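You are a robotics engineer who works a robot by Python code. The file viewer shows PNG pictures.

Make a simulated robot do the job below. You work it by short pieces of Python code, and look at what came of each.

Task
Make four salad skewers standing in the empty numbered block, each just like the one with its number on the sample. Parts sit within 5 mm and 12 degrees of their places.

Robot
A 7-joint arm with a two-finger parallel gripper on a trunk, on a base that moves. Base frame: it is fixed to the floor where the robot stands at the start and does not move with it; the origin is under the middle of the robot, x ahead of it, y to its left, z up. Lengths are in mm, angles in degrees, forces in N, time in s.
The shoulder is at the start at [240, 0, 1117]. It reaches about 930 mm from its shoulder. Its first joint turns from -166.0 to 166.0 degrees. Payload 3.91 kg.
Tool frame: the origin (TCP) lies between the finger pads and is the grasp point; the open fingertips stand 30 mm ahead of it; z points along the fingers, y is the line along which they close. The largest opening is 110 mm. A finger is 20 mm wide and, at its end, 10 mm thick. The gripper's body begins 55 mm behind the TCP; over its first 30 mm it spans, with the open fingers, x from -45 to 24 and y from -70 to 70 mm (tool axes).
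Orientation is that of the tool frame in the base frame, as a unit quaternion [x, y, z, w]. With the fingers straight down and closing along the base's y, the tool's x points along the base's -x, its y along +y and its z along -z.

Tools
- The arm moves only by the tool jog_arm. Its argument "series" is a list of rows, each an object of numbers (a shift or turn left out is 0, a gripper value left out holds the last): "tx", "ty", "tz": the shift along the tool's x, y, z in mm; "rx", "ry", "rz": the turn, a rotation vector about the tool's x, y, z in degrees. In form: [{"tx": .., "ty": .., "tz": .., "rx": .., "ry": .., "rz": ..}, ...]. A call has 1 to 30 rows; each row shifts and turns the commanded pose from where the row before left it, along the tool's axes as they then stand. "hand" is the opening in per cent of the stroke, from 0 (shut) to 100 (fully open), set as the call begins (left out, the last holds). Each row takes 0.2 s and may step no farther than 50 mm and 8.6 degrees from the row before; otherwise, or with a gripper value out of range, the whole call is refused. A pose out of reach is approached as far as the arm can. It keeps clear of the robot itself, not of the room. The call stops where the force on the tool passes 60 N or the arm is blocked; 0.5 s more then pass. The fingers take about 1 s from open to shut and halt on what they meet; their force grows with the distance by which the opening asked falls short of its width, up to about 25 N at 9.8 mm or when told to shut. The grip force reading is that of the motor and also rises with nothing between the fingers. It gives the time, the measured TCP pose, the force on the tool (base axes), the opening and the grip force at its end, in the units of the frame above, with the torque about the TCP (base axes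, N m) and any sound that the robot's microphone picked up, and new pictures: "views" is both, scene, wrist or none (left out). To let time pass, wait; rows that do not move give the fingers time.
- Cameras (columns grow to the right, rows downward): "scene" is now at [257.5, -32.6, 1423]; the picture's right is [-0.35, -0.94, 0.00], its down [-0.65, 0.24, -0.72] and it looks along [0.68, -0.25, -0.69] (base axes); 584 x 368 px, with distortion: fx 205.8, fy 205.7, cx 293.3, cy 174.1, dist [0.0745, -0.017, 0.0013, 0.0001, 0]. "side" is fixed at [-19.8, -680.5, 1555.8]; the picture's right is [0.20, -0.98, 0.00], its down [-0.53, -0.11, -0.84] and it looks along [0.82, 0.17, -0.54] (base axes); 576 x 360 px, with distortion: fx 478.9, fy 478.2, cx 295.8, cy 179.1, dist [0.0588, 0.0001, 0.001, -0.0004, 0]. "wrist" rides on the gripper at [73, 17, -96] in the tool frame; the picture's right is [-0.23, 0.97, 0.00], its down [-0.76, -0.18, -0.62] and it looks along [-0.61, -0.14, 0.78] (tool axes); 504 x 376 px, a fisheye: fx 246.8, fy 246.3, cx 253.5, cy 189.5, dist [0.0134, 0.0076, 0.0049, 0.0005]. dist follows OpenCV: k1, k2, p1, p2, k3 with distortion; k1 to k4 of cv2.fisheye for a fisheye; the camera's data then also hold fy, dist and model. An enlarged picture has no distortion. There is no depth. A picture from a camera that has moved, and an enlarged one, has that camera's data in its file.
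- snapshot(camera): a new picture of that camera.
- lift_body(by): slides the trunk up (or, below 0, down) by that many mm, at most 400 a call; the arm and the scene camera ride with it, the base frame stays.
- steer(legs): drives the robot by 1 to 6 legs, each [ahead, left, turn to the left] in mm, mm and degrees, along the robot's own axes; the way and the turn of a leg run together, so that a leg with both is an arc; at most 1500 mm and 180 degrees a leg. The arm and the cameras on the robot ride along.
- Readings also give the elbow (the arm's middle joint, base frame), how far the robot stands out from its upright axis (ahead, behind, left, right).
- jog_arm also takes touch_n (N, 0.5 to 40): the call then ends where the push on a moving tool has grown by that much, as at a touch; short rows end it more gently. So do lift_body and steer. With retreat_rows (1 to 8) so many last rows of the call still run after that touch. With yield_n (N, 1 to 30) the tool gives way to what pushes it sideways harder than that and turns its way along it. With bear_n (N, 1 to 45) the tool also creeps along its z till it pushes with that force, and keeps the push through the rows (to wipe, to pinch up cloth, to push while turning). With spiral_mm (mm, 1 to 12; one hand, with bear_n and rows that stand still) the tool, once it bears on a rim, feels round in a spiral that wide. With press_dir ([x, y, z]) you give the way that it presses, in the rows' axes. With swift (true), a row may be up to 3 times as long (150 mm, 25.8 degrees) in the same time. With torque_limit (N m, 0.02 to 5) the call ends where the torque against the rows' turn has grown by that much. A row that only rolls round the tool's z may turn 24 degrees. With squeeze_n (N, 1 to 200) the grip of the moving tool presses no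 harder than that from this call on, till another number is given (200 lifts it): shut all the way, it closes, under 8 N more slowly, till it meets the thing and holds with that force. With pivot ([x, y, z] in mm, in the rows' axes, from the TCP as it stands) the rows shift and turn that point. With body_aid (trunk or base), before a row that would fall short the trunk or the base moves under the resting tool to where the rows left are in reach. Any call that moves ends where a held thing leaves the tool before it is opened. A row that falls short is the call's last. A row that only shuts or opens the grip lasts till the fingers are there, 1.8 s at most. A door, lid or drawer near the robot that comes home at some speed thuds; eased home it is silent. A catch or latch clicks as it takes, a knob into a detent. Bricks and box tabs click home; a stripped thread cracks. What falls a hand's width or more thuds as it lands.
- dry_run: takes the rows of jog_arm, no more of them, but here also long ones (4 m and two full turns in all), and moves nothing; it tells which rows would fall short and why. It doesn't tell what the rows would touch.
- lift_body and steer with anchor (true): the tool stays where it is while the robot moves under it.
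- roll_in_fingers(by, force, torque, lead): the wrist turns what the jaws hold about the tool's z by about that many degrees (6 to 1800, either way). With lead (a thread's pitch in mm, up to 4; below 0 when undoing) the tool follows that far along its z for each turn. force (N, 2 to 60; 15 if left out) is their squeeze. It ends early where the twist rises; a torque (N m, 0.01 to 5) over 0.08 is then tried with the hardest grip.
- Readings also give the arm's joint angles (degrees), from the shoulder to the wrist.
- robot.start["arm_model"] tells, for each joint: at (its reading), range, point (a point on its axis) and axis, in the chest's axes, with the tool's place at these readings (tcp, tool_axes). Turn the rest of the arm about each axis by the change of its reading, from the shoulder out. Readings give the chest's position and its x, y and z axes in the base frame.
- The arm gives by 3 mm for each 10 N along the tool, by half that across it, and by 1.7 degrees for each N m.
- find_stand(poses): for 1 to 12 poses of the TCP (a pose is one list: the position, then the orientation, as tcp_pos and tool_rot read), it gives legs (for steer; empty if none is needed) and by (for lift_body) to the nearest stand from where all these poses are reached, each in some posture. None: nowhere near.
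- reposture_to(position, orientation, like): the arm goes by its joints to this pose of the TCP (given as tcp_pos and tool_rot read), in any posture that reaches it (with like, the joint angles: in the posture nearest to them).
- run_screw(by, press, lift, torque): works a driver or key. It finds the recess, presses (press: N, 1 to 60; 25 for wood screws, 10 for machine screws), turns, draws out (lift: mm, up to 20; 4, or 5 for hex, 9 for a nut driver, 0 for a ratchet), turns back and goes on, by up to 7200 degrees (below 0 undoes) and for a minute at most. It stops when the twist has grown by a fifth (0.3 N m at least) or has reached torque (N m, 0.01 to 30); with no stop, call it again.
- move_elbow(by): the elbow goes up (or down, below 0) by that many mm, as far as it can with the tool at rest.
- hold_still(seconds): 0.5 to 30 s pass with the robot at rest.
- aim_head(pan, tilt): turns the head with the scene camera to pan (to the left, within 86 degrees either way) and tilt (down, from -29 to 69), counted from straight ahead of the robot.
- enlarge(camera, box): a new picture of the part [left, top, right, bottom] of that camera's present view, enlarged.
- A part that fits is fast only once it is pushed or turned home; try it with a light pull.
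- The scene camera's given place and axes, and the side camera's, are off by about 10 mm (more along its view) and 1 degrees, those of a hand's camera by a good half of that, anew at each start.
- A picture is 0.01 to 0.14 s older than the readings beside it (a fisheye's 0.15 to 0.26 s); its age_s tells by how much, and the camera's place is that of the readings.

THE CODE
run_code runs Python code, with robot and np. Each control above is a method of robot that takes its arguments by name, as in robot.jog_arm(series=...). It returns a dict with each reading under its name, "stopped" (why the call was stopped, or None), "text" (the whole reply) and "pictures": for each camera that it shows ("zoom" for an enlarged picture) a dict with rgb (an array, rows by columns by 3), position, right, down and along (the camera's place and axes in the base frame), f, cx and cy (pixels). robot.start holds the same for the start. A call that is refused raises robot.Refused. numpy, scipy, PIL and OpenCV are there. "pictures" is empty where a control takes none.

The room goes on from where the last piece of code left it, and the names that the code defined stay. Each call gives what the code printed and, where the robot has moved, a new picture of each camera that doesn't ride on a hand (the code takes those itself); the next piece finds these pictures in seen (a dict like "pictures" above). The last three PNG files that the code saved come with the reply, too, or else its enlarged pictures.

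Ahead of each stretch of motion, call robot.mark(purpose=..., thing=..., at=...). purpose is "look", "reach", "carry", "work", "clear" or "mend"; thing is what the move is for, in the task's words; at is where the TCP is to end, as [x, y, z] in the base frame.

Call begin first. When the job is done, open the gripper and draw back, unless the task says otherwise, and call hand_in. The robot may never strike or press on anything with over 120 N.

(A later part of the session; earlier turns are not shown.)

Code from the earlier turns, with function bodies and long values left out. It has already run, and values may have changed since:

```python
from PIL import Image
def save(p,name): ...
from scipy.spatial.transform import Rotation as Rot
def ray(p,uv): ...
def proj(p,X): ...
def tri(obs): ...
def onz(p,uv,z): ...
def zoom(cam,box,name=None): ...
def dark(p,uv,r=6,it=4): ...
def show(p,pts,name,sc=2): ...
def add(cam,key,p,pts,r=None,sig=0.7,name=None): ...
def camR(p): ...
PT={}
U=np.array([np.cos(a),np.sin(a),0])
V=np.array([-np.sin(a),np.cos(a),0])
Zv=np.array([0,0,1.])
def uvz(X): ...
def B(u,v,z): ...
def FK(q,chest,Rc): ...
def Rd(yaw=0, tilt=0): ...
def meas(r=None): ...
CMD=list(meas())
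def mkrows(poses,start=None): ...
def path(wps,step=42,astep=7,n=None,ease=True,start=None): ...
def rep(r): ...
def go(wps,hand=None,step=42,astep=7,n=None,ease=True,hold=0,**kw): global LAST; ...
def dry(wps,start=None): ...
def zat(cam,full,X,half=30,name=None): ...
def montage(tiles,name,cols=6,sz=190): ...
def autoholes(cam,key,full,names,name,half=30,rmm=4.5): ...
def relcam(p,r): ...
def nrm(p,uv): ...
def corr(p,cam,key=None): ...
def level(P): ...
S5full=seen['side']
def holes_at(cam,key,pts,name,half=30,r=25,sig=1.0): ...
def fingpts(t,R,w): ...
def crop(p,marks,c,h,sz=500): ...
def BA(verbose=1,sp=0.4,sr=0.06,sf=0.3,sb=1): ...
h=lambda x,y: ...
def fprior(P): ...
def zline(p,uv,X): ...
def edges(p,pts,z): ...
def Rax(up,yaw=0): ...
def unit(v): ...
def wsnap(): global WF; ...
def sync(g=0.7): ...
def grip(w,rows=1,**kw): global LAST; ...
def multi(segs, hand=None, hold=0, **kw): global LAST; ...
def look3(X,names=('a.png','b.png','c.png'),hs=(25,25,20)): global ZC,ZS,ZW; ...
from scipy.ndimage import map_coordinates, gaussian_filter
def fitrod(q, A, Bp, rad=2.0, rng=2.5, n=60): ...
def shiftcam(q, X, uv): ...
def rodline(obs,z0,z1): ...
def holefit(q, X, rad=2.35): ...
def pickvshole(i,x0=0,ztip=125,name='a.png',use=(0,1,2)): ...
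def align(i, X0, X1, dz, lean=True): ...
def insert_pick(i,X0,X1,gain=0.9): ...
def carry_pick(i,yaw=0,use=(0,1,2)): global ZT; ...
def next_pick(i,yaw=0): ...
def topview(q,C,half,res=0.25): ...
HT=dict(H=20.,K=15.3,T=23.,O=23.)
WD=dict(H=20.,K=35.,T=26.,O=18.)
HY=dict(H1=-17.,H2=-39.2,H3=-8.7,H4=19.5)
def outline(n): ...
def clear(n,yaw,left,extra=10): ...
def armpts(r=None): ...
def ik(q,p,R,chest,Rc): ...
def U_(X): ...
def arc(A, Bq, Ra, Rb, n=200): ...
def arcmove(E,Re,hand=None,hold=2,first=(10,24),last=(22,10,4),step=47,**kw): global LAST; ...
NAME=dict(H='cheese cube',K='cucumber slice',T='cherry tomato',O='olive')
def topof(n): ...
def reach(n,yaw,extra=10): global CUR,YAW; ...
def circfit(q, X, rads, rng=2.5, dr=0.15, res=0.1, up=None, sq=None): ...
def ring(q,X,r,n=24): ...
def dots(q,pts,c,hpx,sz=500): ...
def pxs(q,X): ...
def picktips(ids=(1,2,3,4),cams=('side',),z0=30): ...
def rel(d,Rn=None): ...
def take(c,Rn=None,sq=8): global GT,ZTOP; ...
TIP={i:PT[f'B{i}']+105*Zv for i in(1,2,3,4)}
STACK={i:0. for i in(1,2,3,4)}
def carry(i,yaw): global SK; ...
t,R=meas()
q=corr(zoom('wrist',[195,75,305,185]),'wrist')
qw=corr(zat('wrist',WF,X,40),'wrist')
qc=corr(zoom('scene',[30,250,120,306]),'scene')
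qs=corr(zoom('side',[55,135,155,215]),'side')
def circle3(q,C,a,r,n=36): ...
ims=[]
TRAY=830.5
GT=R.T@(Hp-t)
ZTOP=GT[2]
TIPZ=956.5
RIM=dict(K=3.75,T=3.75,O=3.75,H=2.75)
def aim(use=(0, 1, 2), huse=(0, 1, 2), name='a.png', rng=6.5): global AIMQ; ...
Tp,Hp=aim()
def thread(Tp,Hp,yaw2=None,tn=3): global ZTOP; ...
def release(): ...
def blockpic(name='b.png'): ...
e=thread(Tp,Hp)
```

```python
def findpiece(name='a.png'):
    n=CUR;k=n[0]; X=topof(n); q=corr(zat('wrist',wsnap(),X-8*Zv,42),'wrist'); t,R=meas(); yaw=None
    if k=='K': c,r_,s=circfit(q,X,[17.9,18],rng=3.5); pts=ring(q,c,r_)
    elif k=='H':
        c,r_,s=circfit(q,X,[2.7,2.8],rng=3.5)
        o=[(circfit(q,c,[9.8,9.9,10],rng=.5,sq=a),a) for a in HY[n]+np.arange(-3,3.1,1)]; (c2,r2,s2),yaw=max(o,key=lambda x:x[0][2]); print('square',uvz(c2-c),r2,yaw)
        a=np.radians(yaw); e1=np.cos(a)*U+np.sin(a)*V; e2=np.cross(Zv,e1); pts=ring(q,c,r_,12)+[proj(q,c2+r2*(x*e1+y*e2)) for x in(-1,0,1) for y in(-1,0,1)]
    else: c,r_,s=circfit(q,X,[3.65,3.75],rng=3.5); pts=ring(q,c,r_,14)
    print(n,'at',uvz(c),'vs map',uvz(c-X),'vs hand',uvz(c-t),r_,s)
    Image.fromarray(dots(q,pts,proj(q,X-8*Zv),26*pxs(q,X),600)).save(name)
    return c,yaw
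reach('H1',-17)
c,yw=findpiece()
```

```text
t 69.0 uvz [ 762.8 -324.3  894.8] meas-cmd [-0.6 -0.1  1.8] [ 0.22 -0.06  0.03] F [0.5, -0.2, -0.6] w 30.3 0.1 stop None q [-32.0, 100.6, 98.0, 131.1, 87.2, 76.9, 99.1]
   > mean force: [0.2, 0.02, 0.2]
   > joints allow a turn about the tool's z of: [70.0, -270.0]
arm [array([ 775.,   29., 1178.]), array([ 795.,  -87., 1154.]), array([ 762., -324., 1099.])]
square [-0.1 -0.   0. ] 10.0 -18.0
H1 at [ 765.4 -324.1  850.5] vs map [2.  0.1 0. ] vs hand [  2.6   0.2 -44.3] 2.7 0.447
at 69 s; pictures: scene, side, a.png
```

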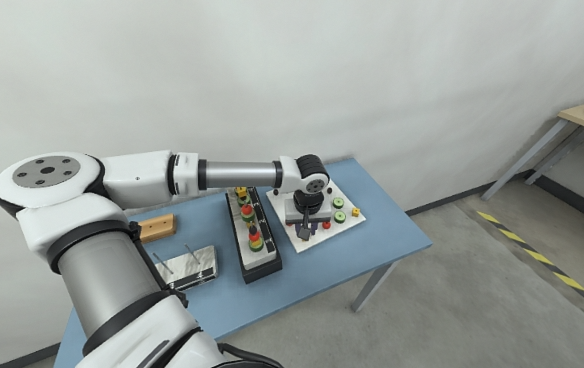

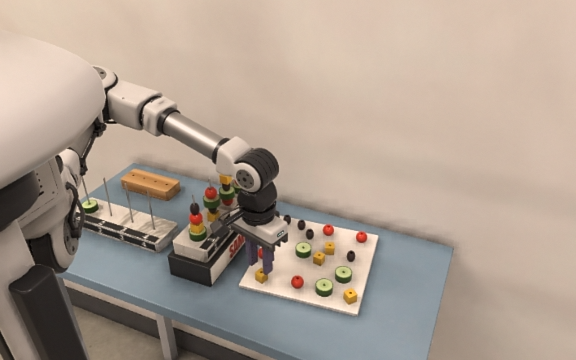

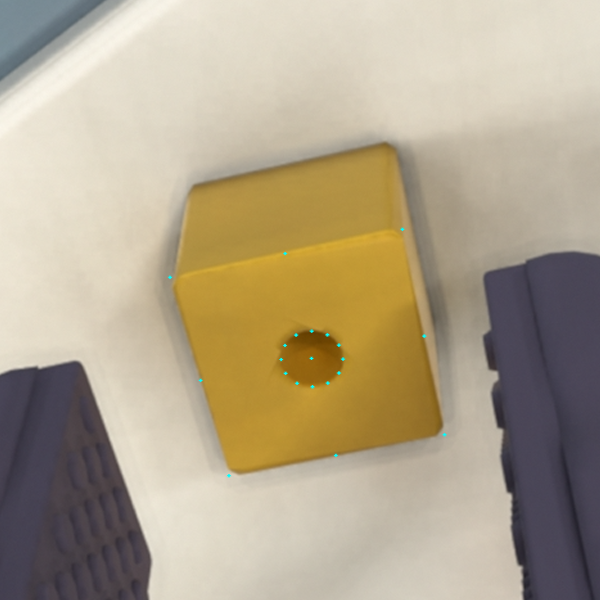

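```python
for i,uv in{2:h(562,383),3:h(752,434),4:h(942,504)}.items(): TIP[i]=onz(qs,uv,TIPZ); print(i,uvz(TIP[i]-PT[f'B{i}']))
HOV=dict(K=11.,H=11.,T=11.,O=11.)
def aim(use=(0,1,2),huse=(0,1,2),name='a.png',rng=6.5):
    global AIMQ
    i=SK;k=CUR[0];Hh=PT[f'B{i}']; t,R=meas(); X=t+R@GT
    qs_=look3((X+Hh+Zv*(STACK[i]+35))/2,hs=(48,28,26)); AIMQ=qs_; rods=[];ims=[];hs=[]
    for j,q in enumerate(qs_):
        zb=X[2]-HT[k]*(.62 if k in'TO' else 1); r=WD[k]/2*(1.2 if k=='H' else 1)+3
        v=q['position']-X; hid=r*(q['position'][2]-zb)/(np.linalg.norm(v[:2])-r)
        ztop=min(101,zb-hid-Hh[2]); z0=STACK[i]+6; ln=lambda z:Hh+(TIP[i]-Hh)*z/105
        pts=[];msg=[j]
        if j in use:
            A,Bp,sc,c=fitrod(q,ln(z0),ln(max(ztop,z0+8)),rng=rng); rods.append((q,A,Bp)); nn=unit(np.cross(Bp-A,A-q['position']))
            pts+=[proj(q,A+(Bp-A)*s+sg*2*nn) for s in np.linspace(0,1,5) for sg in(1,-1)]; msg+=['rod',round(z0),round(ztop),np.round(c,2),round(sc,1)]
        if j in huse:
            c_,r_,s_=circfit(q,X,[RIM[k]-.1,RIM[k]],rng=2.5); hs.append((j,q,c_)); pts+=ring(q,c_,r_,14); msg+=['hole',(R.T@(c_-t)).round(2),s_]
        print(*msg)
        ims.append(dots(q,pts,proj(q,X*.66+ln(z0)*.34),(52-STACK[i]*.3)*pxs(q,X)*(0.62 if j==0 else 1),520))
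    Image.fromarray(np.hstack(ims)).save(name)
    X0,X1,res=rodline(rods,Hh[2],TIPZ); print('rod foot',uvz(X0-Hh),'tip',uvz(X1-Hh),res)
    if len(hs)>1:
        Ha,_,res=rodline([(q,c_,c_+Zv*20) for j,q,c_ in hs],X[2],X[2]+20); H3,e=tri([(q,proj(q,c_)) for j,q,c_ in hs])
        print('hole by planes',uvz(Ha-Hh),res,'by rays',uvz(H3-Hh),e,'in tool',R.T@(H3-t))
    else: Ha=H3=hs[0][2]
    print('wrist only',uvz(hs[0][2]-Hh),'=> hole-tip',uvz(Ha-X1))
    return X1,np.array([Ha[0],Ha[1],H3[2]])
take(c,Rd(yw))
carry(2,-1.2)
Tp,Hp=aim(huse=(0,2))
```

```text
2 [  3.9  -2.  105.3]
3 [  5.3   0.6 105.2]
4 [ -0.2   0.1 105.2]
t 70.3 uvz [ 765.4 -323.6  863.7] meas-cmd [-0.6  0.5  1. ] [ 0.11 -0.03  0.19] F [0.5, -1.0, -0.3] w 30.3 0.1 stop None q [-31.0, 98.4, 102.4, 130.0, 91.4, 75.0, 100.0]
   > joints allow a turn about the tool's z of: [70.0, -270.0]
t 72.1 uvz [ 765.4 -323.7  863.7] meas-cmd [-0.6  0.4  1. ] [ 0.11 -0.03  0.19] F [-0.4, -0.1, 0.3] w 19.5 7.3 stop None q [-31.0, 98.4, 102.4, 130.0, 91.4, 75.0, 100.0]
   > mean force: [-0.18, 0.11, -0.11]
   > joints allow a turn about the tool's z of: [70.0, -270.0]
top in tool [-0.11 -0.41 13.2 ]
t 76.0 uvz [ 799.6   83.8 1002.6] meas-cmd [-0.2 -0.9  1.9] [ 0.08 -0.35 -0.01] F [0.3, 0.4, -0.4] w 19.7 7.2 stop None q [-92.9, 94.0, 77.6, 121.6, 80.2, 98.1, 151.5]
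   > mean force: [-0.44, 0.0, -0.59]
   > joints allow a turn about the tool's z of: [20.0, -190.0]
0 rod 6 85 [-0.5 -0. ] 5.2 hole [ 1.81  0.65 13.19] 0.465
1 rod 6 101 [-0.6  -0.05] 6.4
2 rod 6 101 [-0.4  0.2] 6.8 hole [ 1.31  0.66 13.19] 0.507
rod foot [ 0.2 -0.6  0. ] tip [  3.9  -1.9 105.3] [-0.02 -0.02 -0.11 -0.11  0.12  0.12]
hole by planes [  2.2  -2.3 138.2] [ 0.  0. -0. -0.] by rays [  2.1  -2.3 138.2] [0.2, 0.2] in tool [ 1.54  0.62 13.19]
wrist only [  1.9  -2.2 138.2] => hole-tip [-1.7 -0.5 32.9]
at 76 s; pictures: scene, side, a.png
```

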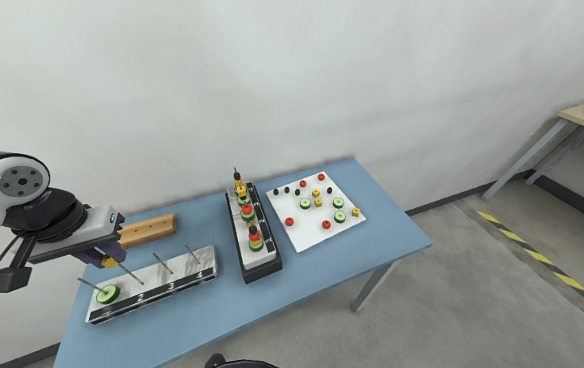

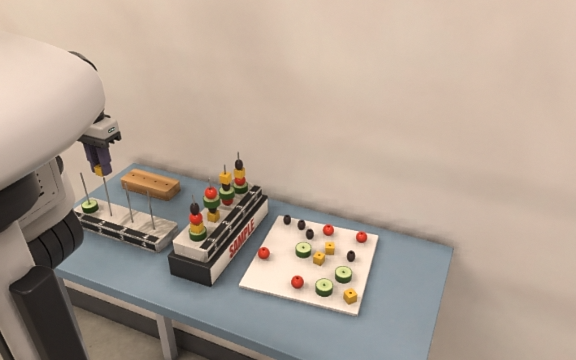

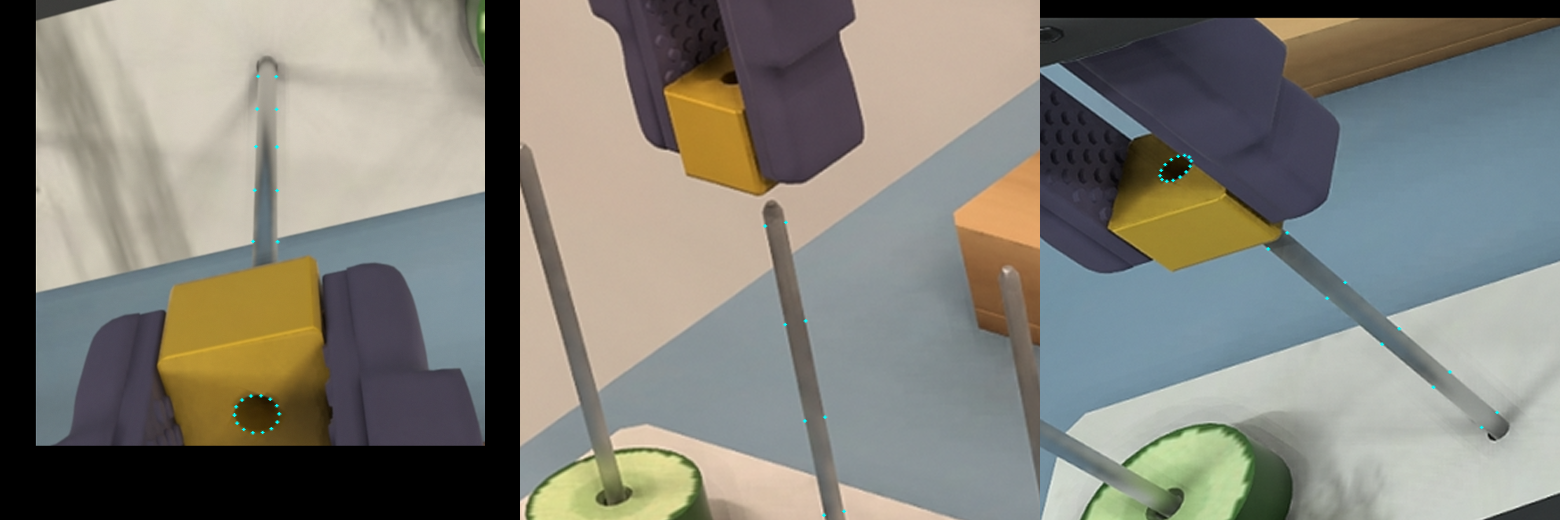

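```python
e=thread(Tp,Hp)
if e<3:
    release(); blockpic()
    reach('T2',5); c,yw=findpiece()
```

```text
t 80.6 uvz [798.   87.3 903.8] meas-cmd [ 0.4  0.2 -0.8] [ 0.19 -0.37 -0.01] F [0.3, -0.4, 0.2] w 19.7 7.1 stop None q [-94.2, 87.5, 89.7, 123.5, 92.0, 91.3, 152.1]
   > joints allow a turn about the tool's z of: [20.0, -320.0]
piece over its place by 19.4 end off by -2.7
t 81.4 uvz [798.   87.3 903.8] meas-cmd [ 0.4  0.2 -0.8] [ 0.19 -0.37 -0.01] F [-0.6, 0.4, 0.5] w 29.4 0.0 stop None q [-94.2, 87.5, 89.6, 123.5, 92.0, 91.3, 152.1]
   > mean force: [0.19, -0.11, 0.4]
   > joints allow a turn about the tool's z of: [20.0, -320.0]
t 85.5 uvz [ 824.5 -298.9  894. ] meas-cmd [-1.2  0.3  1. ] [ 0.11 -0.12  0.09] F [-1.4, 0.0, 0.0] w 35.3 0.0 stop None q [-35.7, 99.8, 98.3, 123.2, 86.4, 77.6, 88.7]
   > mean force: [0.41, -0.4, 0.24]
   > joints allow a turn about the tool's z of: [80.0, -260.0]
arm [array([ 765.,   51., 1174.]), array([ 808.,  -60., 1151.]), array([ 823., -298., 1099.])]
T2 at [ 824.8 -297.8  853.5] vs map [-0.9  1.4  0. ] vs hand [  0.3   1.1 -40.5] 3.65 0.399
at 86 s; pictures: scene, side, b.png, a.png
```

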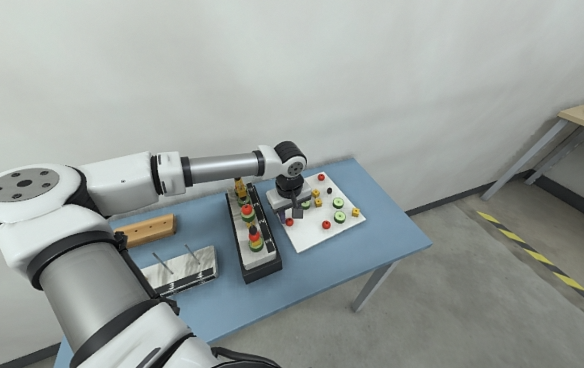

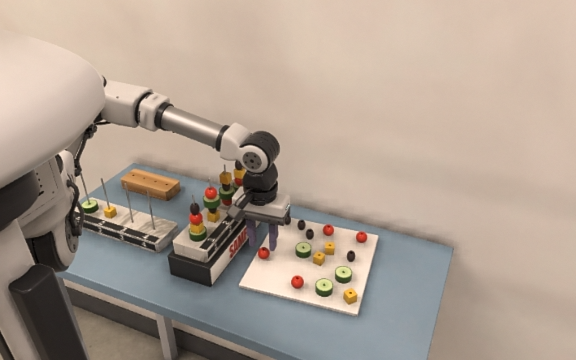

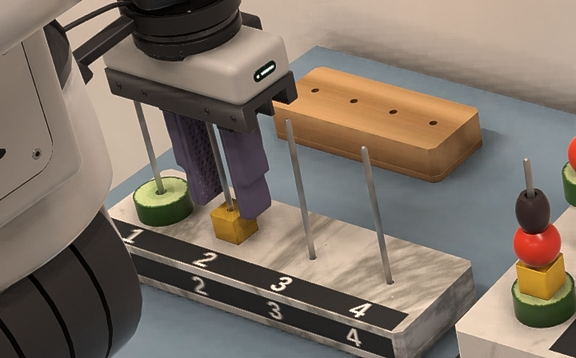

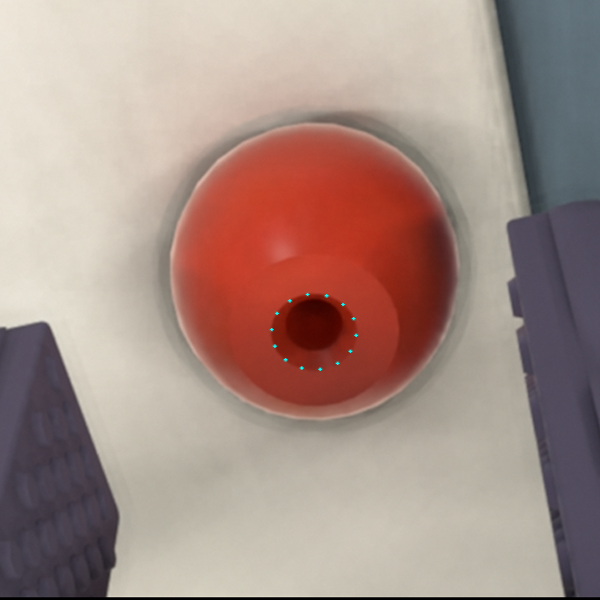

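```python
def limb(q,C,a,cz,up=Zv,n=72,zmax=1e9):
    # outline points of an ellipsoid (radius a, half axis cz along up)
    S=a*np.eye(3)+(cz-a)*np.outer(up,up); o=np.linalg.solve(S,q['position']-C); d=np.linalg.norm(o); w=o/d
    e1=unit(np.cross(w,V+0.3*U)); e2=np.cross(w,e1); th=np.linspace(0,2*np.pi,n,endpoint=False)
    P=(w/d+np.sqrt(1-1/d**2)*(np.outer(np.cos(th),e1)+np.outer(np.sin(th),e2)))@S.T
    return C+P,np.abs(P@up)<zmax
def limbfit(q,C,a,cz,zmax,rng=1.6,up=Zv):
    img=np.log(q['rgb'].astype(np.float32)+12); s=pxs(q,C); gx=gaussian_filter(img,(.13*s,.13*s,0),order=(0,1,0)); gy=gaussian_filter(img,(.13*s,.13*s,0),order=(1,0,0))
    P,ok=limb(q,C,a,cz,up); m=proj(q,P); tg=np.roll(m,-1,0)-np.roll(m,1,0); nn=np.stack([tg[:,1],-tg[:,0]],1); nn/=np.linalg.norm(nn,axis=1,keepdims=True)
    g=np.arange(-rng,rng+.01,.05)*s; dx,dy=np.meshgrid(g,g); sc=0
    for p_,n_ in zip(m[ok],nn[ok]):
        G=np.sqrt(np.linalg.norm(gx*n_[0]+gy*n_[1],axis=-1)); sc=sc+map_coordinates(G,[p_[1]+dy,p_[0]+dx],order=1,mode='constant')
    j=np.unravel_index(sc.argmax(),sc.shape); d=np.array([dx[j],dy[j]])
    return proj(q,C)+d,sc.max()/ok.sum(),m[ok]+d
q=corr(zat('wrist',WF,topof(CUR)-8*Zv,42),'wrist')
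for a in(12.6,12.8,13,13.2):
    uv,s,m=limbfit(q,c-11*Zv,a,a,10); print(a,round(s,3),uvz(zline(q,uv,c)-c),uvz(onz(q,uv,c[2]-11)-c))
for r in(7.2,7.4,7.6,7.8): print(circfit(q,c,[r],rng=.5)[1:])
```

```text
12.6 0.331 [  0.    0.  -10.6] [  0.2  -0.1 -11. ]
12.8 0.357 [  0.   0. -11.] [  0.1   0.  -11. ]
13 0.352 [ -0.   -0.1 -11.4] [ -0.2  -0.1 -11. ]
13.2 0.299 [  0.    0.  -11.1] [ -0.1   0.1 -11. ]
(7.2, 0.237)
(7.4, 0.25)
(7.6, 0.21)
(7.8, 0.204)
at 86 s; pictures: 270_zoom.png
```

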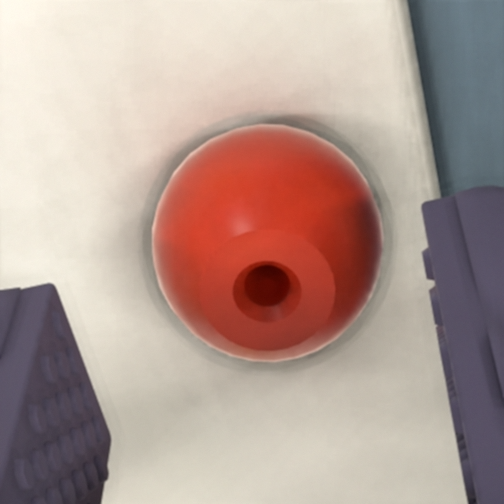

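```python
HT.update(T=22.,O=24.); c=onz(q,proj(q,c),TRAY+22); LIMB=dict(T=(12.95,12.95,10),O=(9,15,10))
def tilt():
    # lean of a round piece's hole, from its outline against its top hole, in the hand camera
    k=CUR[0]; t,R=meas(); X=t+R@GT; q=corr(zat('wrist',WF,X-8*Zv,42),'wrist')
    c_,r_,s_=circfit(q,X,[3.65,3.75],rng=2.5); uv,s,m=limbfit(q,c_-HT[k]/2*Zv,*LIMB[k]); C=onz(q,uv,c_[2]-HT[k]/2)
    C=q['position']+ray(q,uv)*(c_[2]-HT[k]/2-q['position'][2])/ray(q,uv)[2]
    a=unit(c_-C); print('lean u,v deg',np.degrees(U_(a)[:2]).round(1),round(s,2))
    Image.fromarray(dots(q,list(m)+ring(q,c_,r_,14),proj(q,X-8*Zv),20*pxs(q,X),500)).save('c.png'); return a
def thread(Tp,Hp,up=None,tn=3):
    global ZTOP
    i=SK;k=CUR[0];Hh=PT[f'B{i}']; t,R=meas(); ZTOP=t[2]-Hp[2]
    Q=np.eye(3) if up is None else Rot.from_rotvec(np.cross(up,Zv)).as_matrix(); R2=Q@CMD[1]; e=Q@(t-Hp)-(t-Hp)
    gap=Hp[2]-HT[k]-TIPZ; d1=(Tp-Hp)*[1,1,0]+e; d2=(Hh-Hp)*[1,1,0]+e
    zend=max(TIPZ-55+6,Hh[2]+STACK[i]+HT[k]+ZTOP+1.5); D=t[2]-zend
    segs=[([rel(d1-Zv*max(gap-4,0.5),R2)],dict(n=2,ease=False)),([rel(d1-Zv*(gap+8),R2)],dict(n=3,ease=False))]
    zm=min(gap+30,D-6); segs.append(([rel(d2-Zv*zm,R2)],dict(n=max(2,int(np.ceil((zm-gap-8)/5))),ease=False)))
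    segs.append(([rel(d2-Zv*D,R2)],dict(n=max(2,int(np.ceil((D-zm)/5))),ease=False)))
    r=multi(segs,touch_n=tn); t,R=meas(); above=t[2]-ZTOP-HT[k]-Hh[2]-STACK[i]; print('piece over its place by',round(above,1),'end off by',round(t[2]-zend,1))
    TIP[i]=np.array([Hh[0],Hh[1],TIPZ])
    return t[2]-zend
take(c)
carry(3,8)
Tp,Hp=aim(huse=(0,2)); up=tilt()
```

```text
t 86.9 uvz [ 824.9 -296.8  866.2] meas-cmd [-1.6  1.4  1.7] [ 0.11 -0.12  0.09] F [-0.3, 0.0, -0.1] w 35.3 0.0 stop None q [-35.1, 97.7, 101.9, 122.6, 89.9, 75.7, 88.4]
   > joints allow a turn about the tool's z of: [80.0, -260.0]
t 88.5 uvz [ 824.9 -296.9  866.1] meas-cmd [-1.6  1.3  1.6] [ 0.11 -0.12 -0.03] F [0.3, 1.2, -0.2] w 25.0 6.3 stop None q [-35.1, 97.7, 101.9, 122.5, 89.9, 75.7, 88.4]
   > mean force: [0.1, -0.05, 0.15]
   > joints allow a turn about the tool's z of: [80.0, -260.0]
top in tool [-0.28 -0.95 13.6 ]
t 92.0 uvz [ 796.8   26.2 1005.9] meas-cmd [-2.8  1.   2.8] [ 0.11 -0.23  0.45] F [-0.3, 0.5, -0.4] w 25.0 7.0 stop None q [-88.9, 97.2, 78.1, 126.8, 77.1, 94.7, 133.3]
   > mean force: [0.21, -0.38, 0.12]
   > joints allow a turn about the tool's z of: [40.0, -130.0]
0 rod 6 92 [-0.45 -0.45] 5.3 hole [-1.98 -0.27 13.61] 0.358
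1 rod 6 101 [-0.35  0.2 ] 5.1
2 rod 6 101 [-0.05  0.25] 6.1 hole [-2.75  0.24 13.61] 0.5
rod foot [-0.1 -0.4  0. ] tip [  4.5   0.3 105.2] [-0.05 -0.04 -0.17 -0.1   0.21  0.12]
hole by planes [  4.2   1.6 141. ] [ 0.  0. -0. -0.] by rays [  3.9   1.6 142. ] [0.3, 0.3] in tool [-1.56 -0.18 12.61]
wrist only [  4.4   1.6 141. ] => hole-tip [-0.4  1.3 35.8]
lean u,v deg [2.2 0.3] 0.32
at 92 s; pictures: scene, side, a.png, c.png
```

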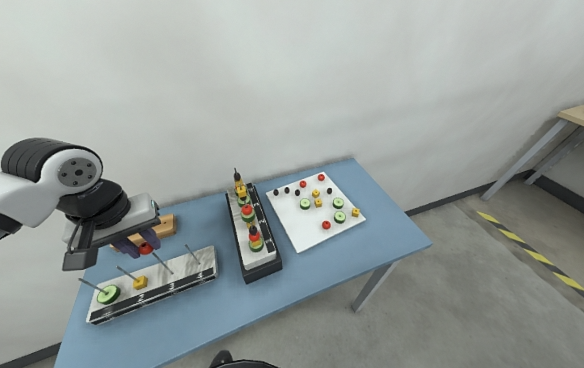

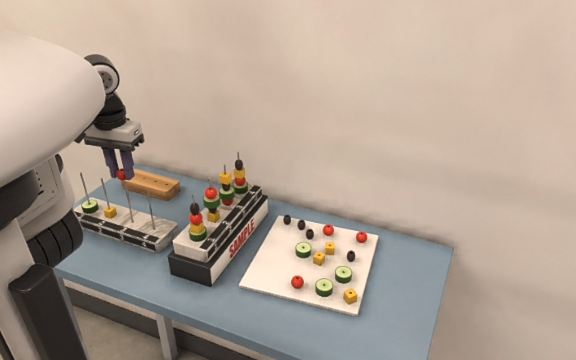

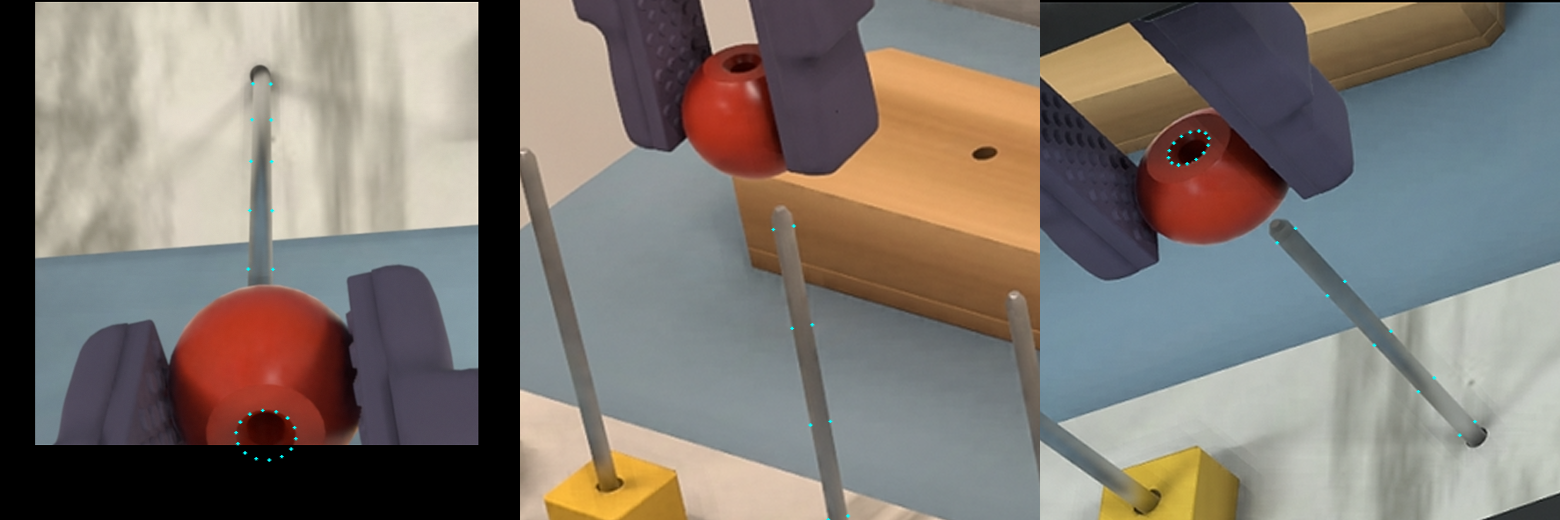

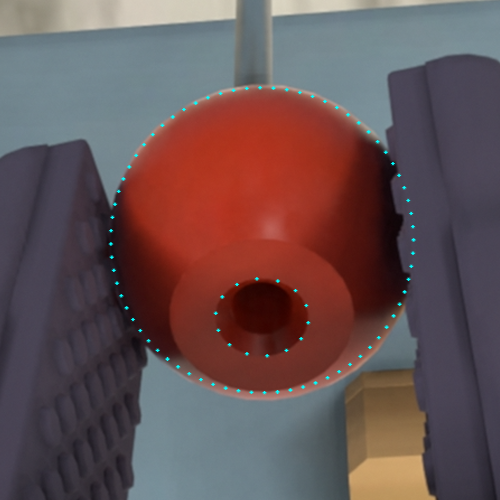

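```python
def tilt():
    k=CUR[0]; t,R=meas(); X=t+R@GT; q=corr(zat('wrist',WF,X-8*Zv,42),'wrist')
    c_,r_,s_=circfit(q,X,[3.65,3.75,3.85],rng=3); a,cz,zm=LIMB[k]
    uv,s,m=max([limbfit(q,c_-HT[k]/2*Zv,a*f,cz*f,zm) for f in(.99,1,1.01,1.02,1.03)],key=lambda x:x[1])
    C=q['position']+ray(q,uv)*(c_[2]-HT[k]/2-q['position'][2])/ray(q,uv)[2]
    a=unit(c_-C); print('lean u,v deg',np.degrees(U_(a)[:2]).round(1),round(s,2))
    Image.fromarray(dots(q,list(m)+ring(q,c_,r_,14),proj(q,X-8*Zv),20*pxs(q,X),500)).save('c.png'); return a
_look3=look3
def look3(X,hs=(25,25,20)):
    global ZW,ZS,ZC
    wsnap(); ZW=zoom('wrist',[193,78,313,198]); ZS=zat('side',S5full,X,hs[1]); ZC=zat('scene',robot.snapshot(camera='scene')['pictures']['scene'],X,hs[2])
    return corr(ZW,'wrist'),corr(ZS,'side'),corr(ZC,'scene')
up=tilt()
e=thread(Tp,Hp)
if e<3:
    release(); blockpic()
    reach('K3',0); c,yw=findpiece()
```

```text
lean u,v deg [2.5 0.8] 0.33
t 96.6 uvz [794.3  25.  905.1] meas-cmd [-1.   1.4  0.4] [ 0.22 -0.24 -0.01] F [-0.2, 0.1, 0.2] w 25.0 6.6 stop None q [-89.2, 90.9, 91.8, 129.5, 90.6, 87.7, 131.8]
   > joints allow a turn about the tool's z of: [40.0, -300.0]
piece over its place by 19.2 end off by -2.4
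t 97.2 uvz [794.4  25.  905. ] meas-cmd [-0.9  1.4  0.3] [ 0.22 -0.24 -0.01] F [-0.9, 0.0, -0.1] w 35.3 0.0 stop None q [-89.2, 90.9, 91.8, 129.5, 90.6, 87.7, 131.8]
   > mean force: [-0.06, 0.28, -0.14]
   > joints allow a turn about the tool's z of: [40.0, -300.0]
t 101.6 uvz [ 831.3 -478.2  893.9] meas-cmd [-3.3  1.6  0.9] [ 0.22 -0.14 -0.08] F [0.5, 0.5, -0.5] w 46.0 0.1 stop None q [-6.8, 97.1, 98.6, 101.1, 84.8, 80.1, 86.7]
   > mean force: [-0.11, 0.34, -0.4]
   > joints allow a turn about the tool's z of: [80.0, -270.0]
arm [array([ 815., -122., 1156.]), array([ 843., -237., 1140.]), array([ 830., -478., 1099.])]
K3 at [ 835.5 -480.1  846.5] vs map [ 0.9 -0.3  0. ] vs hand [  4.2  -1.9 -47.4] 17.9 0.329
at 102 s; pictures: scene, side, c.png, b.png, a.png
```

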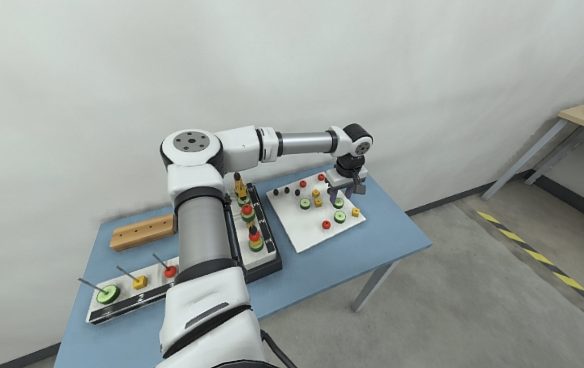

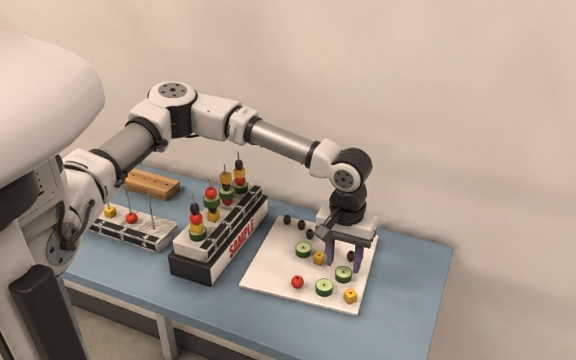

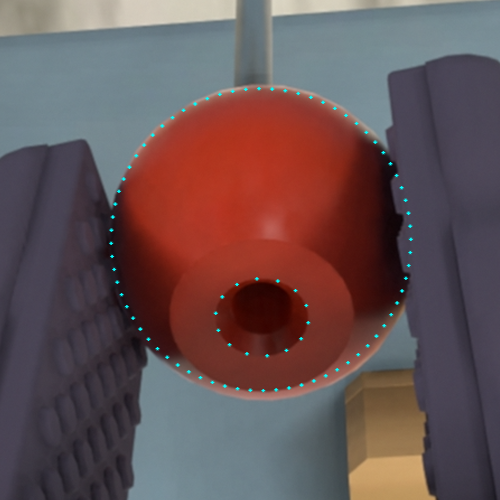

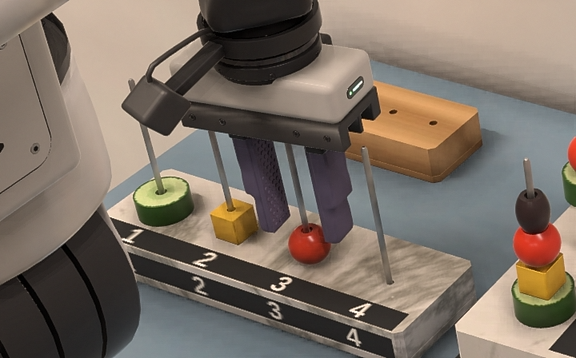

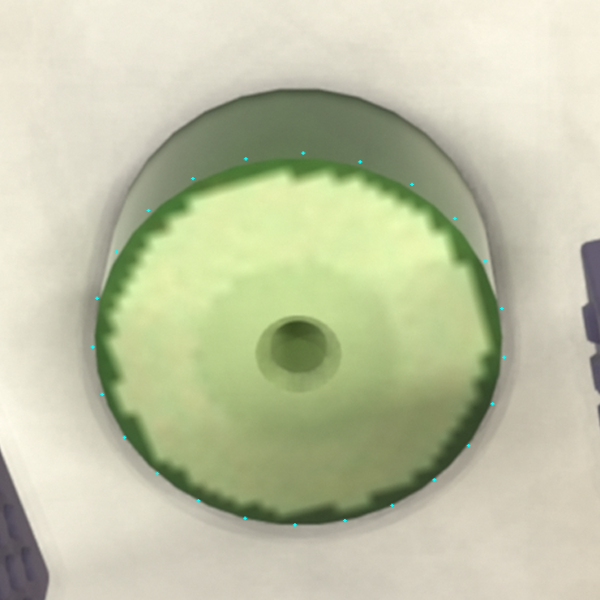

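```python
CMD[0]=CMD[0]+B(-1.5,1.0,1.0); CMD[1]=CMD[1]@Rot.from_rotvec(np.radians([0.15,-0.2,0.05])).as_matrix()
take(c+0.3*U)
carry(4,0)
Tp,Hp=aim(huse=(0,1,2))
```

```text
t 102.9 uvz [ 837.5 -478.9  865. ] meas-cmd [-0.2  1.8  0.9] [ 0.07  0.06 -0.13] F [0.6, 0.5, 0.6] w 46.0 0.0 stop None q [-6.1, 94.9, 101.1, 99.6, 87.1, 78.1, 87.3]
   > joints allow a turn about the tool's z of: [80.0, -260.0]
t 104.5 uvz [ 837.4 -478.8  864.8] meas-cmd [-0.3  1.8  0.7] [ 0.07  0.06 -0.13] F [0.1, 0.1, -0.3] w 35.3 7.3 stop None q [-6.1, 94.9, 101.1, 99.7, 87.1, 78.1, 87.3]
   > mean force: [-0.13, -0.13, 0.08]
   > joints allow a turn about the tool's z of: [80.0, -260.0]
top in tool [ 1.58 -1.17 18.3 ]
t 108.4 uvz [ 794.5  -36.8 1002.2] meas-cmd [-0.1  0.4  0.4] [-0.25 -0.21  0.15] F [-0.1, -0.6, 0.6] w 35.3 7.4 stop None q [-81.1, 94.4, 76.3, 131.4, 77.8, 97.3, 128.6]
   > mean force: [0.49, 0.15, 0.16]
   > joints allow a turn about the tool's z of: [40.0, -160.0]
0 rod 6 62 [0.4  0.25] 3.8 hole [ 1.28  0.93 18.31] 0.306
1 rod 6 101 [ 0.15 -0.15] 5.2 hole [ 1.88 -1.47 18.3 ] 0.349
2 rod 6 87 [0.35 0.05] 5.3 hole [ 0.78  0.13 18.31] 0.389
rod foot [0.1 0.4 0. ] tip [  0.1   0.2 105.2] [-0.01 -0.02 -0.04 -0.02  0.05  0.04]
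hole by planes [  1.6   1.2 132.6] [-0.02 -0.02 -0.04 -0.04  0.05  0.05] by rays [  1.5   1.2 130.8] [0.3, 0.1, 0.3] in tool [-0.2   0.58 20.1 ]
wrist only [  0.    1.5 132.6] => hole-tip [ 1.5  0.9 27.4]
at 108 s; pictures: scene, side, a.png
```

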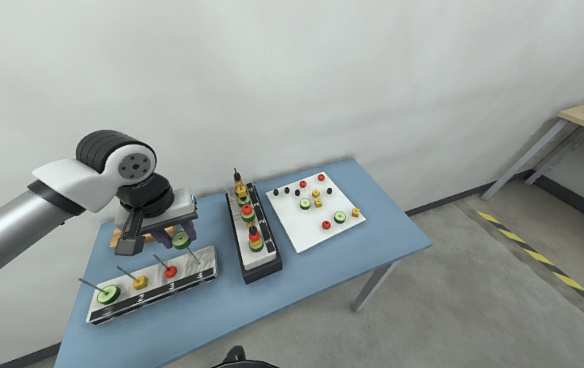

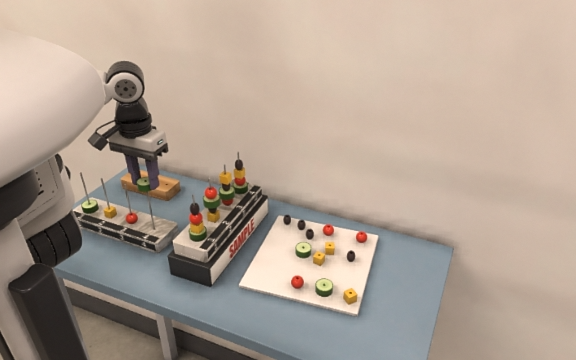

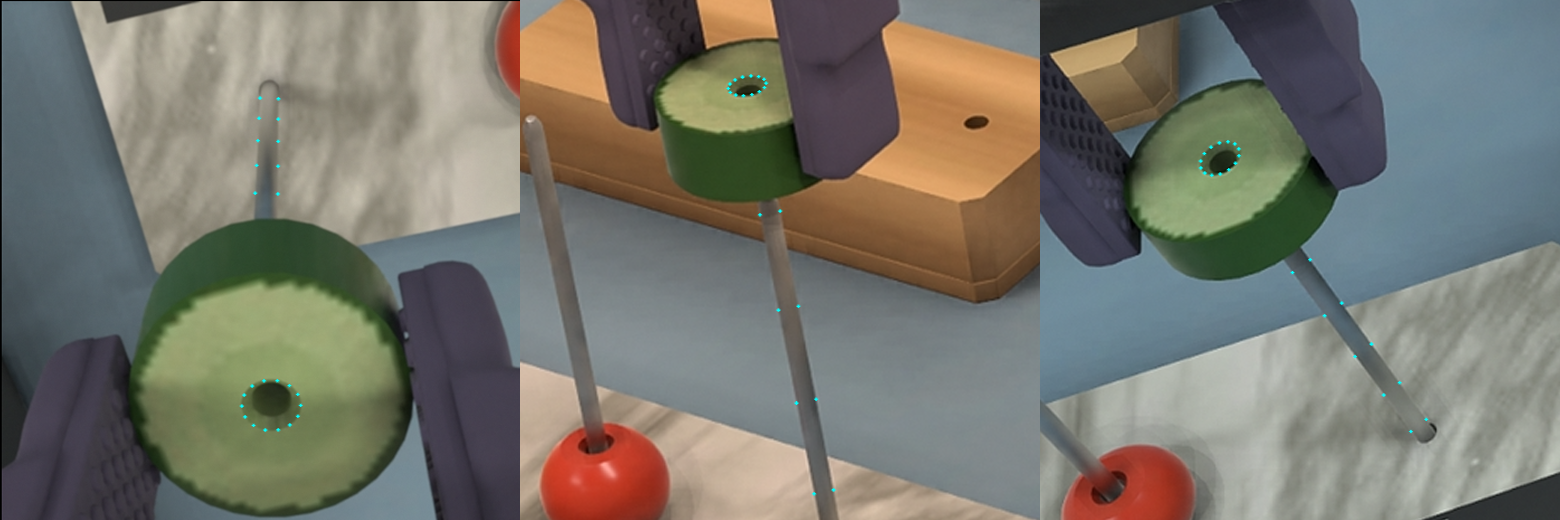

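```python
e=thread(Tp,Hp)
if e<3:
    release(); blockpic()
    reach('H4',19); c,yw=findpiece()
```

```text
t 113.2 uvz [792.  -37.6 909.3] meas-cmd [-1.   0.8  2.2] [-0.25 -0.21  0.15] F [0.7, -0.1, 0.1] w 35.3 6.9 stop None q [-81.9, 88.5, 90.2, 133.7, 91.5, 91.0, 128.3]
   > joints allow a turn about the tool's z of: [40.0, -300.0]
piece over its place by 21.9 end off by 1.8
t 114.0 uvz [792.1 -37.6 909.4] meas-cmd [-0.9  0.8  2.3] [-0.25 -0.21  0.04] F [0.1, 0.1, -0.3] w 45.2 0.2 stop None q [-81.9, 88.5, 90.2, 133.7, 91.5, 91.0, 128.4]
   > mean force: [0.04, -0.09, -0.17]
   > joints allow a turn about the tool's z of: [40.0, -300.0]
t 118.1 uvz [ 898.9 -426.4  893.3] meas-cmd [-0.1  0.7  0.3] [-0.1  -0.24  0.22] F [0.1, 0.8, -0.4] w 30.6 0.1 stop None q [-12.9, 99.0, 100.8, 96.3, 82.3, 78.6, 79.6]
   > mean force: [-0.09, -0.09, 0.12]
   > joints allow a turn about the tool's z of: [90.0, -260.0]
arm [array([ 811.,  -83., 1166.]), array([ 862., -190., 1148.]), array([ 897., -427., 1098.])]
square [-0.1 -0.1  0. ] 9.9 19.5
H4 at [ 900.3 -426.4  850.5] vs map [1.3 0.7 0. ] vs hand [  1.4  -0.  -42.8] 2.7 0.484
at 118 s; pictures: scene, side, b.png, a.png
```

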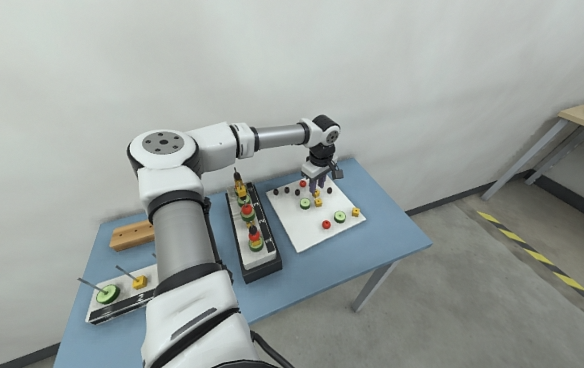

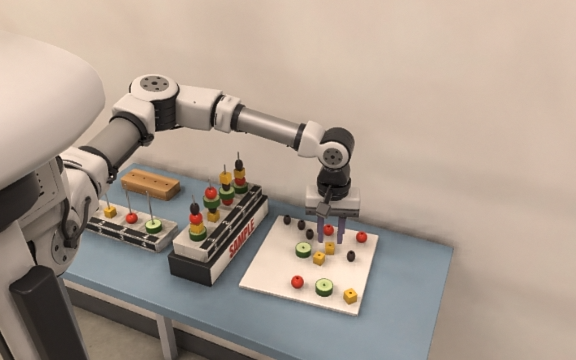

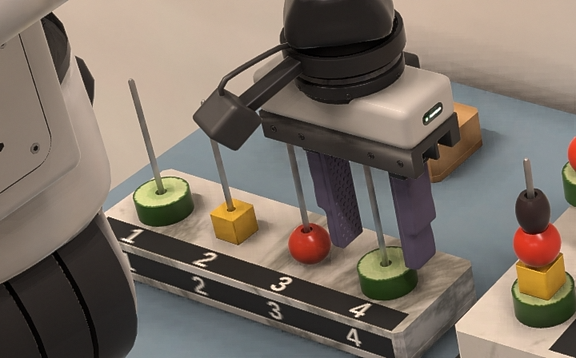

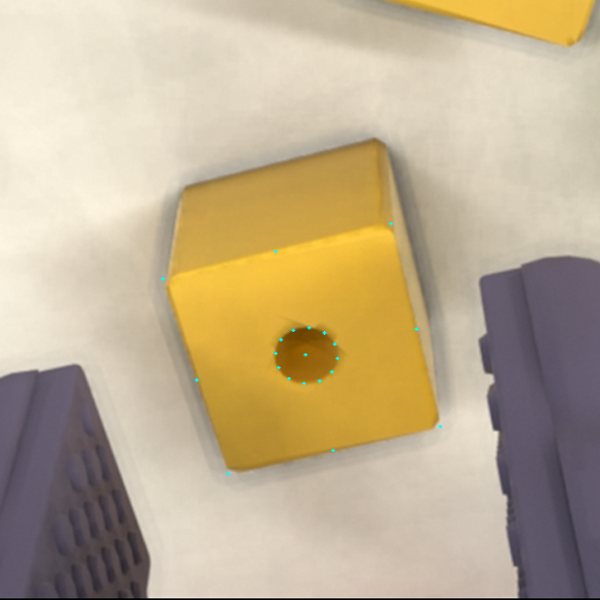

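```python
take(c,Rd(yw))
carry(1,-1.0)
Tp,Hp=aim(huse=(0,2))
```

```text
t 119.6 uvz [ 899.8 -426.6  863.1] meas-cmd [-0.7  0.6 -1.1] [-0.2  -0.36  0.14] F [-0.3, -0.7, -0.8] w 30.6 0.1 stop None q [-12.4, 96.7, 103.1, 95.6, 84.7, 76.6, 79.0]
   > joints allow a turn about the tool's z of: [90.0, -260.0]
t 121.1 uvz [ 899.9 -426.6  862.9] meas-cmd [-0.6  0.5 -1.3] [-0.2  -0.36  0.14] F [0.8, 0.0, 0.2] w 19.5 6.6 stop None q [-12.3, 96.7, 103.1, 95.6, 84.7, 76.5, 79.0]
   > mean force: [-0.03, -0.11, -0.05]
   > joints allow a turn about the tool's z of: [90.0, -260.0]
top in tool [-0.42  0.   12.4 ]
t 125.6 uvz [ 792.4  149.2 1002.3] meas-cmd [0.6 0.4 2.3] [-0.11  0.01  0.19] F [0.5, -0.2, 0.5] w 19.5 7.3 stop None q [-97.3, 93.9, 79.0, 115.3, 81.8, 98.3, 162.2]
   > mean force: [0.1, -0.1, -0.42]
   > joints allow a turn about the tool's z of: [10.0, -210.0]
0 rod 22 85 [1.5 2.1] 4.9 hole [ 0.91  1.48 12.41] 0.467
1 rod 22 101 [-1.3 -4.4] 6.8
2 rod 22 101 [-1.35 -4.35] 6.5 hole [ 0.45 -1.52 12.4 ] 0.33
rod foot [1.5 0.9 0. ] tip [  1.3   0.6 105.4] [ 0.    0.01  0.09  0.11 -0.09 -0.11]
hole by planes [ -3.4   1.3 138.8] [ 0.  0. -0. -0.] by rays [ -3.6   1.4 135.6] [0.3, 0.3] in tool [-1.44  0.9  15.6 ]
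wrist only [ -6.    2.  138.8] => hole-tip [-4.7  0.7 33.4]
at 126 s; pictures: scene, side, a.png
```

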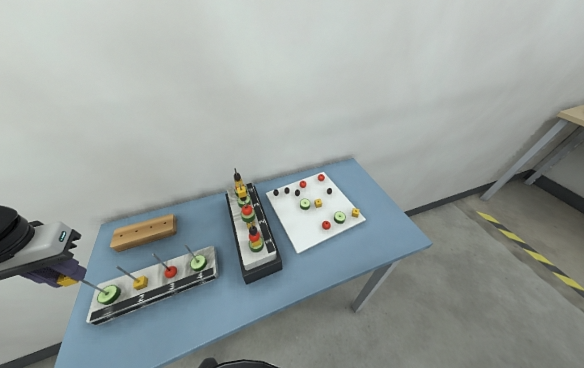

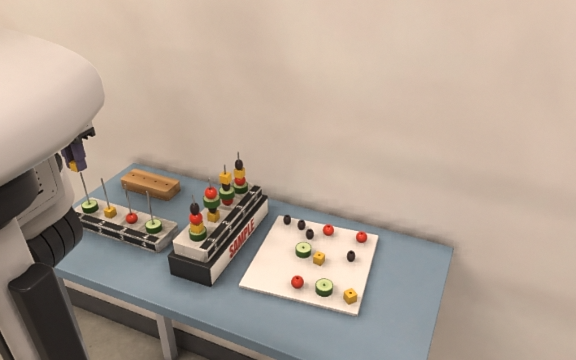

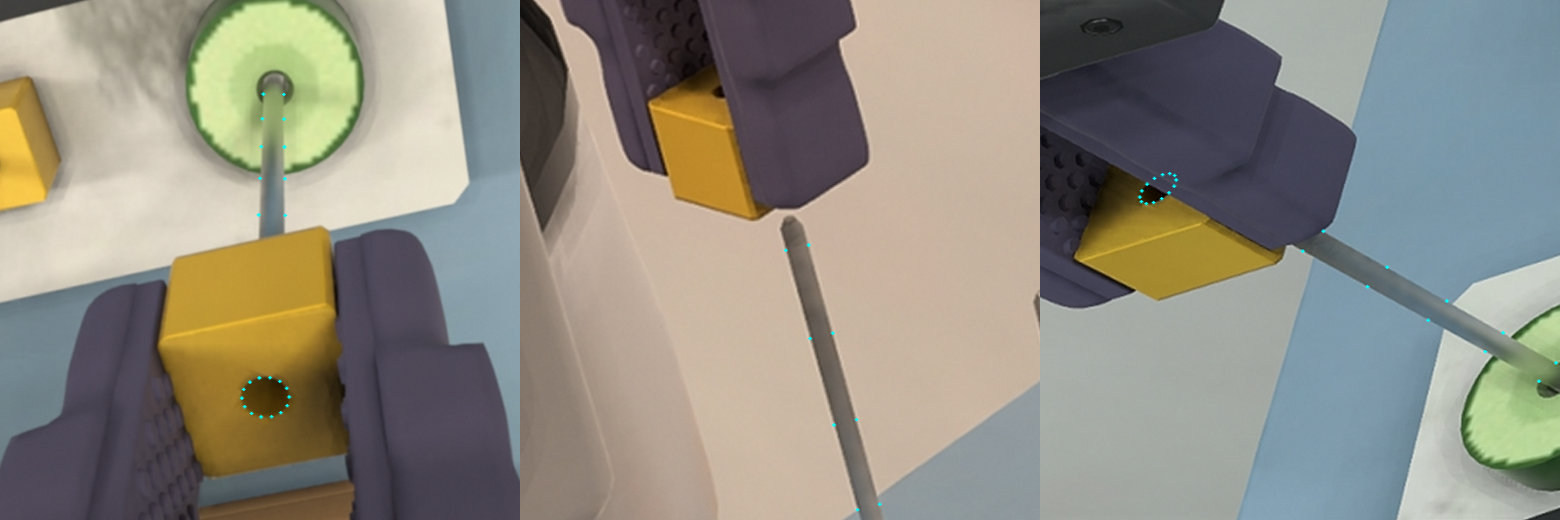

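```python
from scipy.optimize import minimize
def cubefit(name='c.png'):
    t,R=meas(); X=t+R@GT; e1=R[:,0];e2=R[:,1];e3=R[:,2]; s=np.linspace(-.8,.8,15); h_=9.85
    # edges of the near face, relative to the top's middle; the hole in the hand camera
    top=[h_*e1+h_*x*e2 for x in s]; bot=[h_*e1+h_*x*e2+19.9*e3 for x in s]; lft=[h_*e1+h_*e2+(10+9*x)*e3 for x in s]
    out=[];ims=[];G=[]
    for j,q in enumerate(AIMQ):
        img=np.log(q['rgb'].astype(np.float32)+12); sg=.2*pxs(q,X); gx=gaussian_filter(img,(sg,sg,0),order=(0,1,0)); gy=gaussian_filter(img,(sg,sg,0),order=(1,0,0))
        g=np.arange(-5,5.01,.1)*pxs(q,X); dx,dy=np.meshgrid(g,g); sc=0; pts=[]
        for E in(top,bot,lft):
            m=proj(q,X+np.array(E)); d=unit(m[-1]-m[0]); Gd=np.sqrt(np.linalg.norm(gx*d[1]-gy*d[0],axis=-1)); pts+=list(m)
            for p_ in m: sc=sc+map_coordinates(Gd,[p_[1]+dy,p_[0]+dx],order=1)
        a=np.unravel_index(sc.argmax(),sc.shape); d=np.array([dx[a],dy[a]]); out.append((q,proj(q,X)+d))
        ims.append(dots(q,[p_+d for p_ in pts]+[p_+d for p_ in ring(q,X,2.75,12)],proj(q,X-10*Zv),22*pxs(q,X),450))
    Image.fromarray(np.hstack(ims)).save(name)
    H3,e=tri(out); Ha,_,res=rodline([(q,onz(q,uv,H3[2]),onz(q,uv,H3[2])+20*Zv) for q,uv in out],H3[2],H3[2]+20); Hh=PT[f'B{SK}']
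    print('cube: planes',uvz(Ha-Hh),res,'rays',uvz(H3-Hh),e,'in tool',R.T@(H3-t)); return Ha
Hc=cubefit()
```

```text
cube: planes [ -3.1   1.3 135.2] [ 0.01  0.01  0.1   0.1  -0.11 -0.11] rays [ -3.1   1.3 135.2] [0.3, 0.1, 0.2] in tool [-1.97  0.81 16.  ]
at 126 s; pictures: c.png
```

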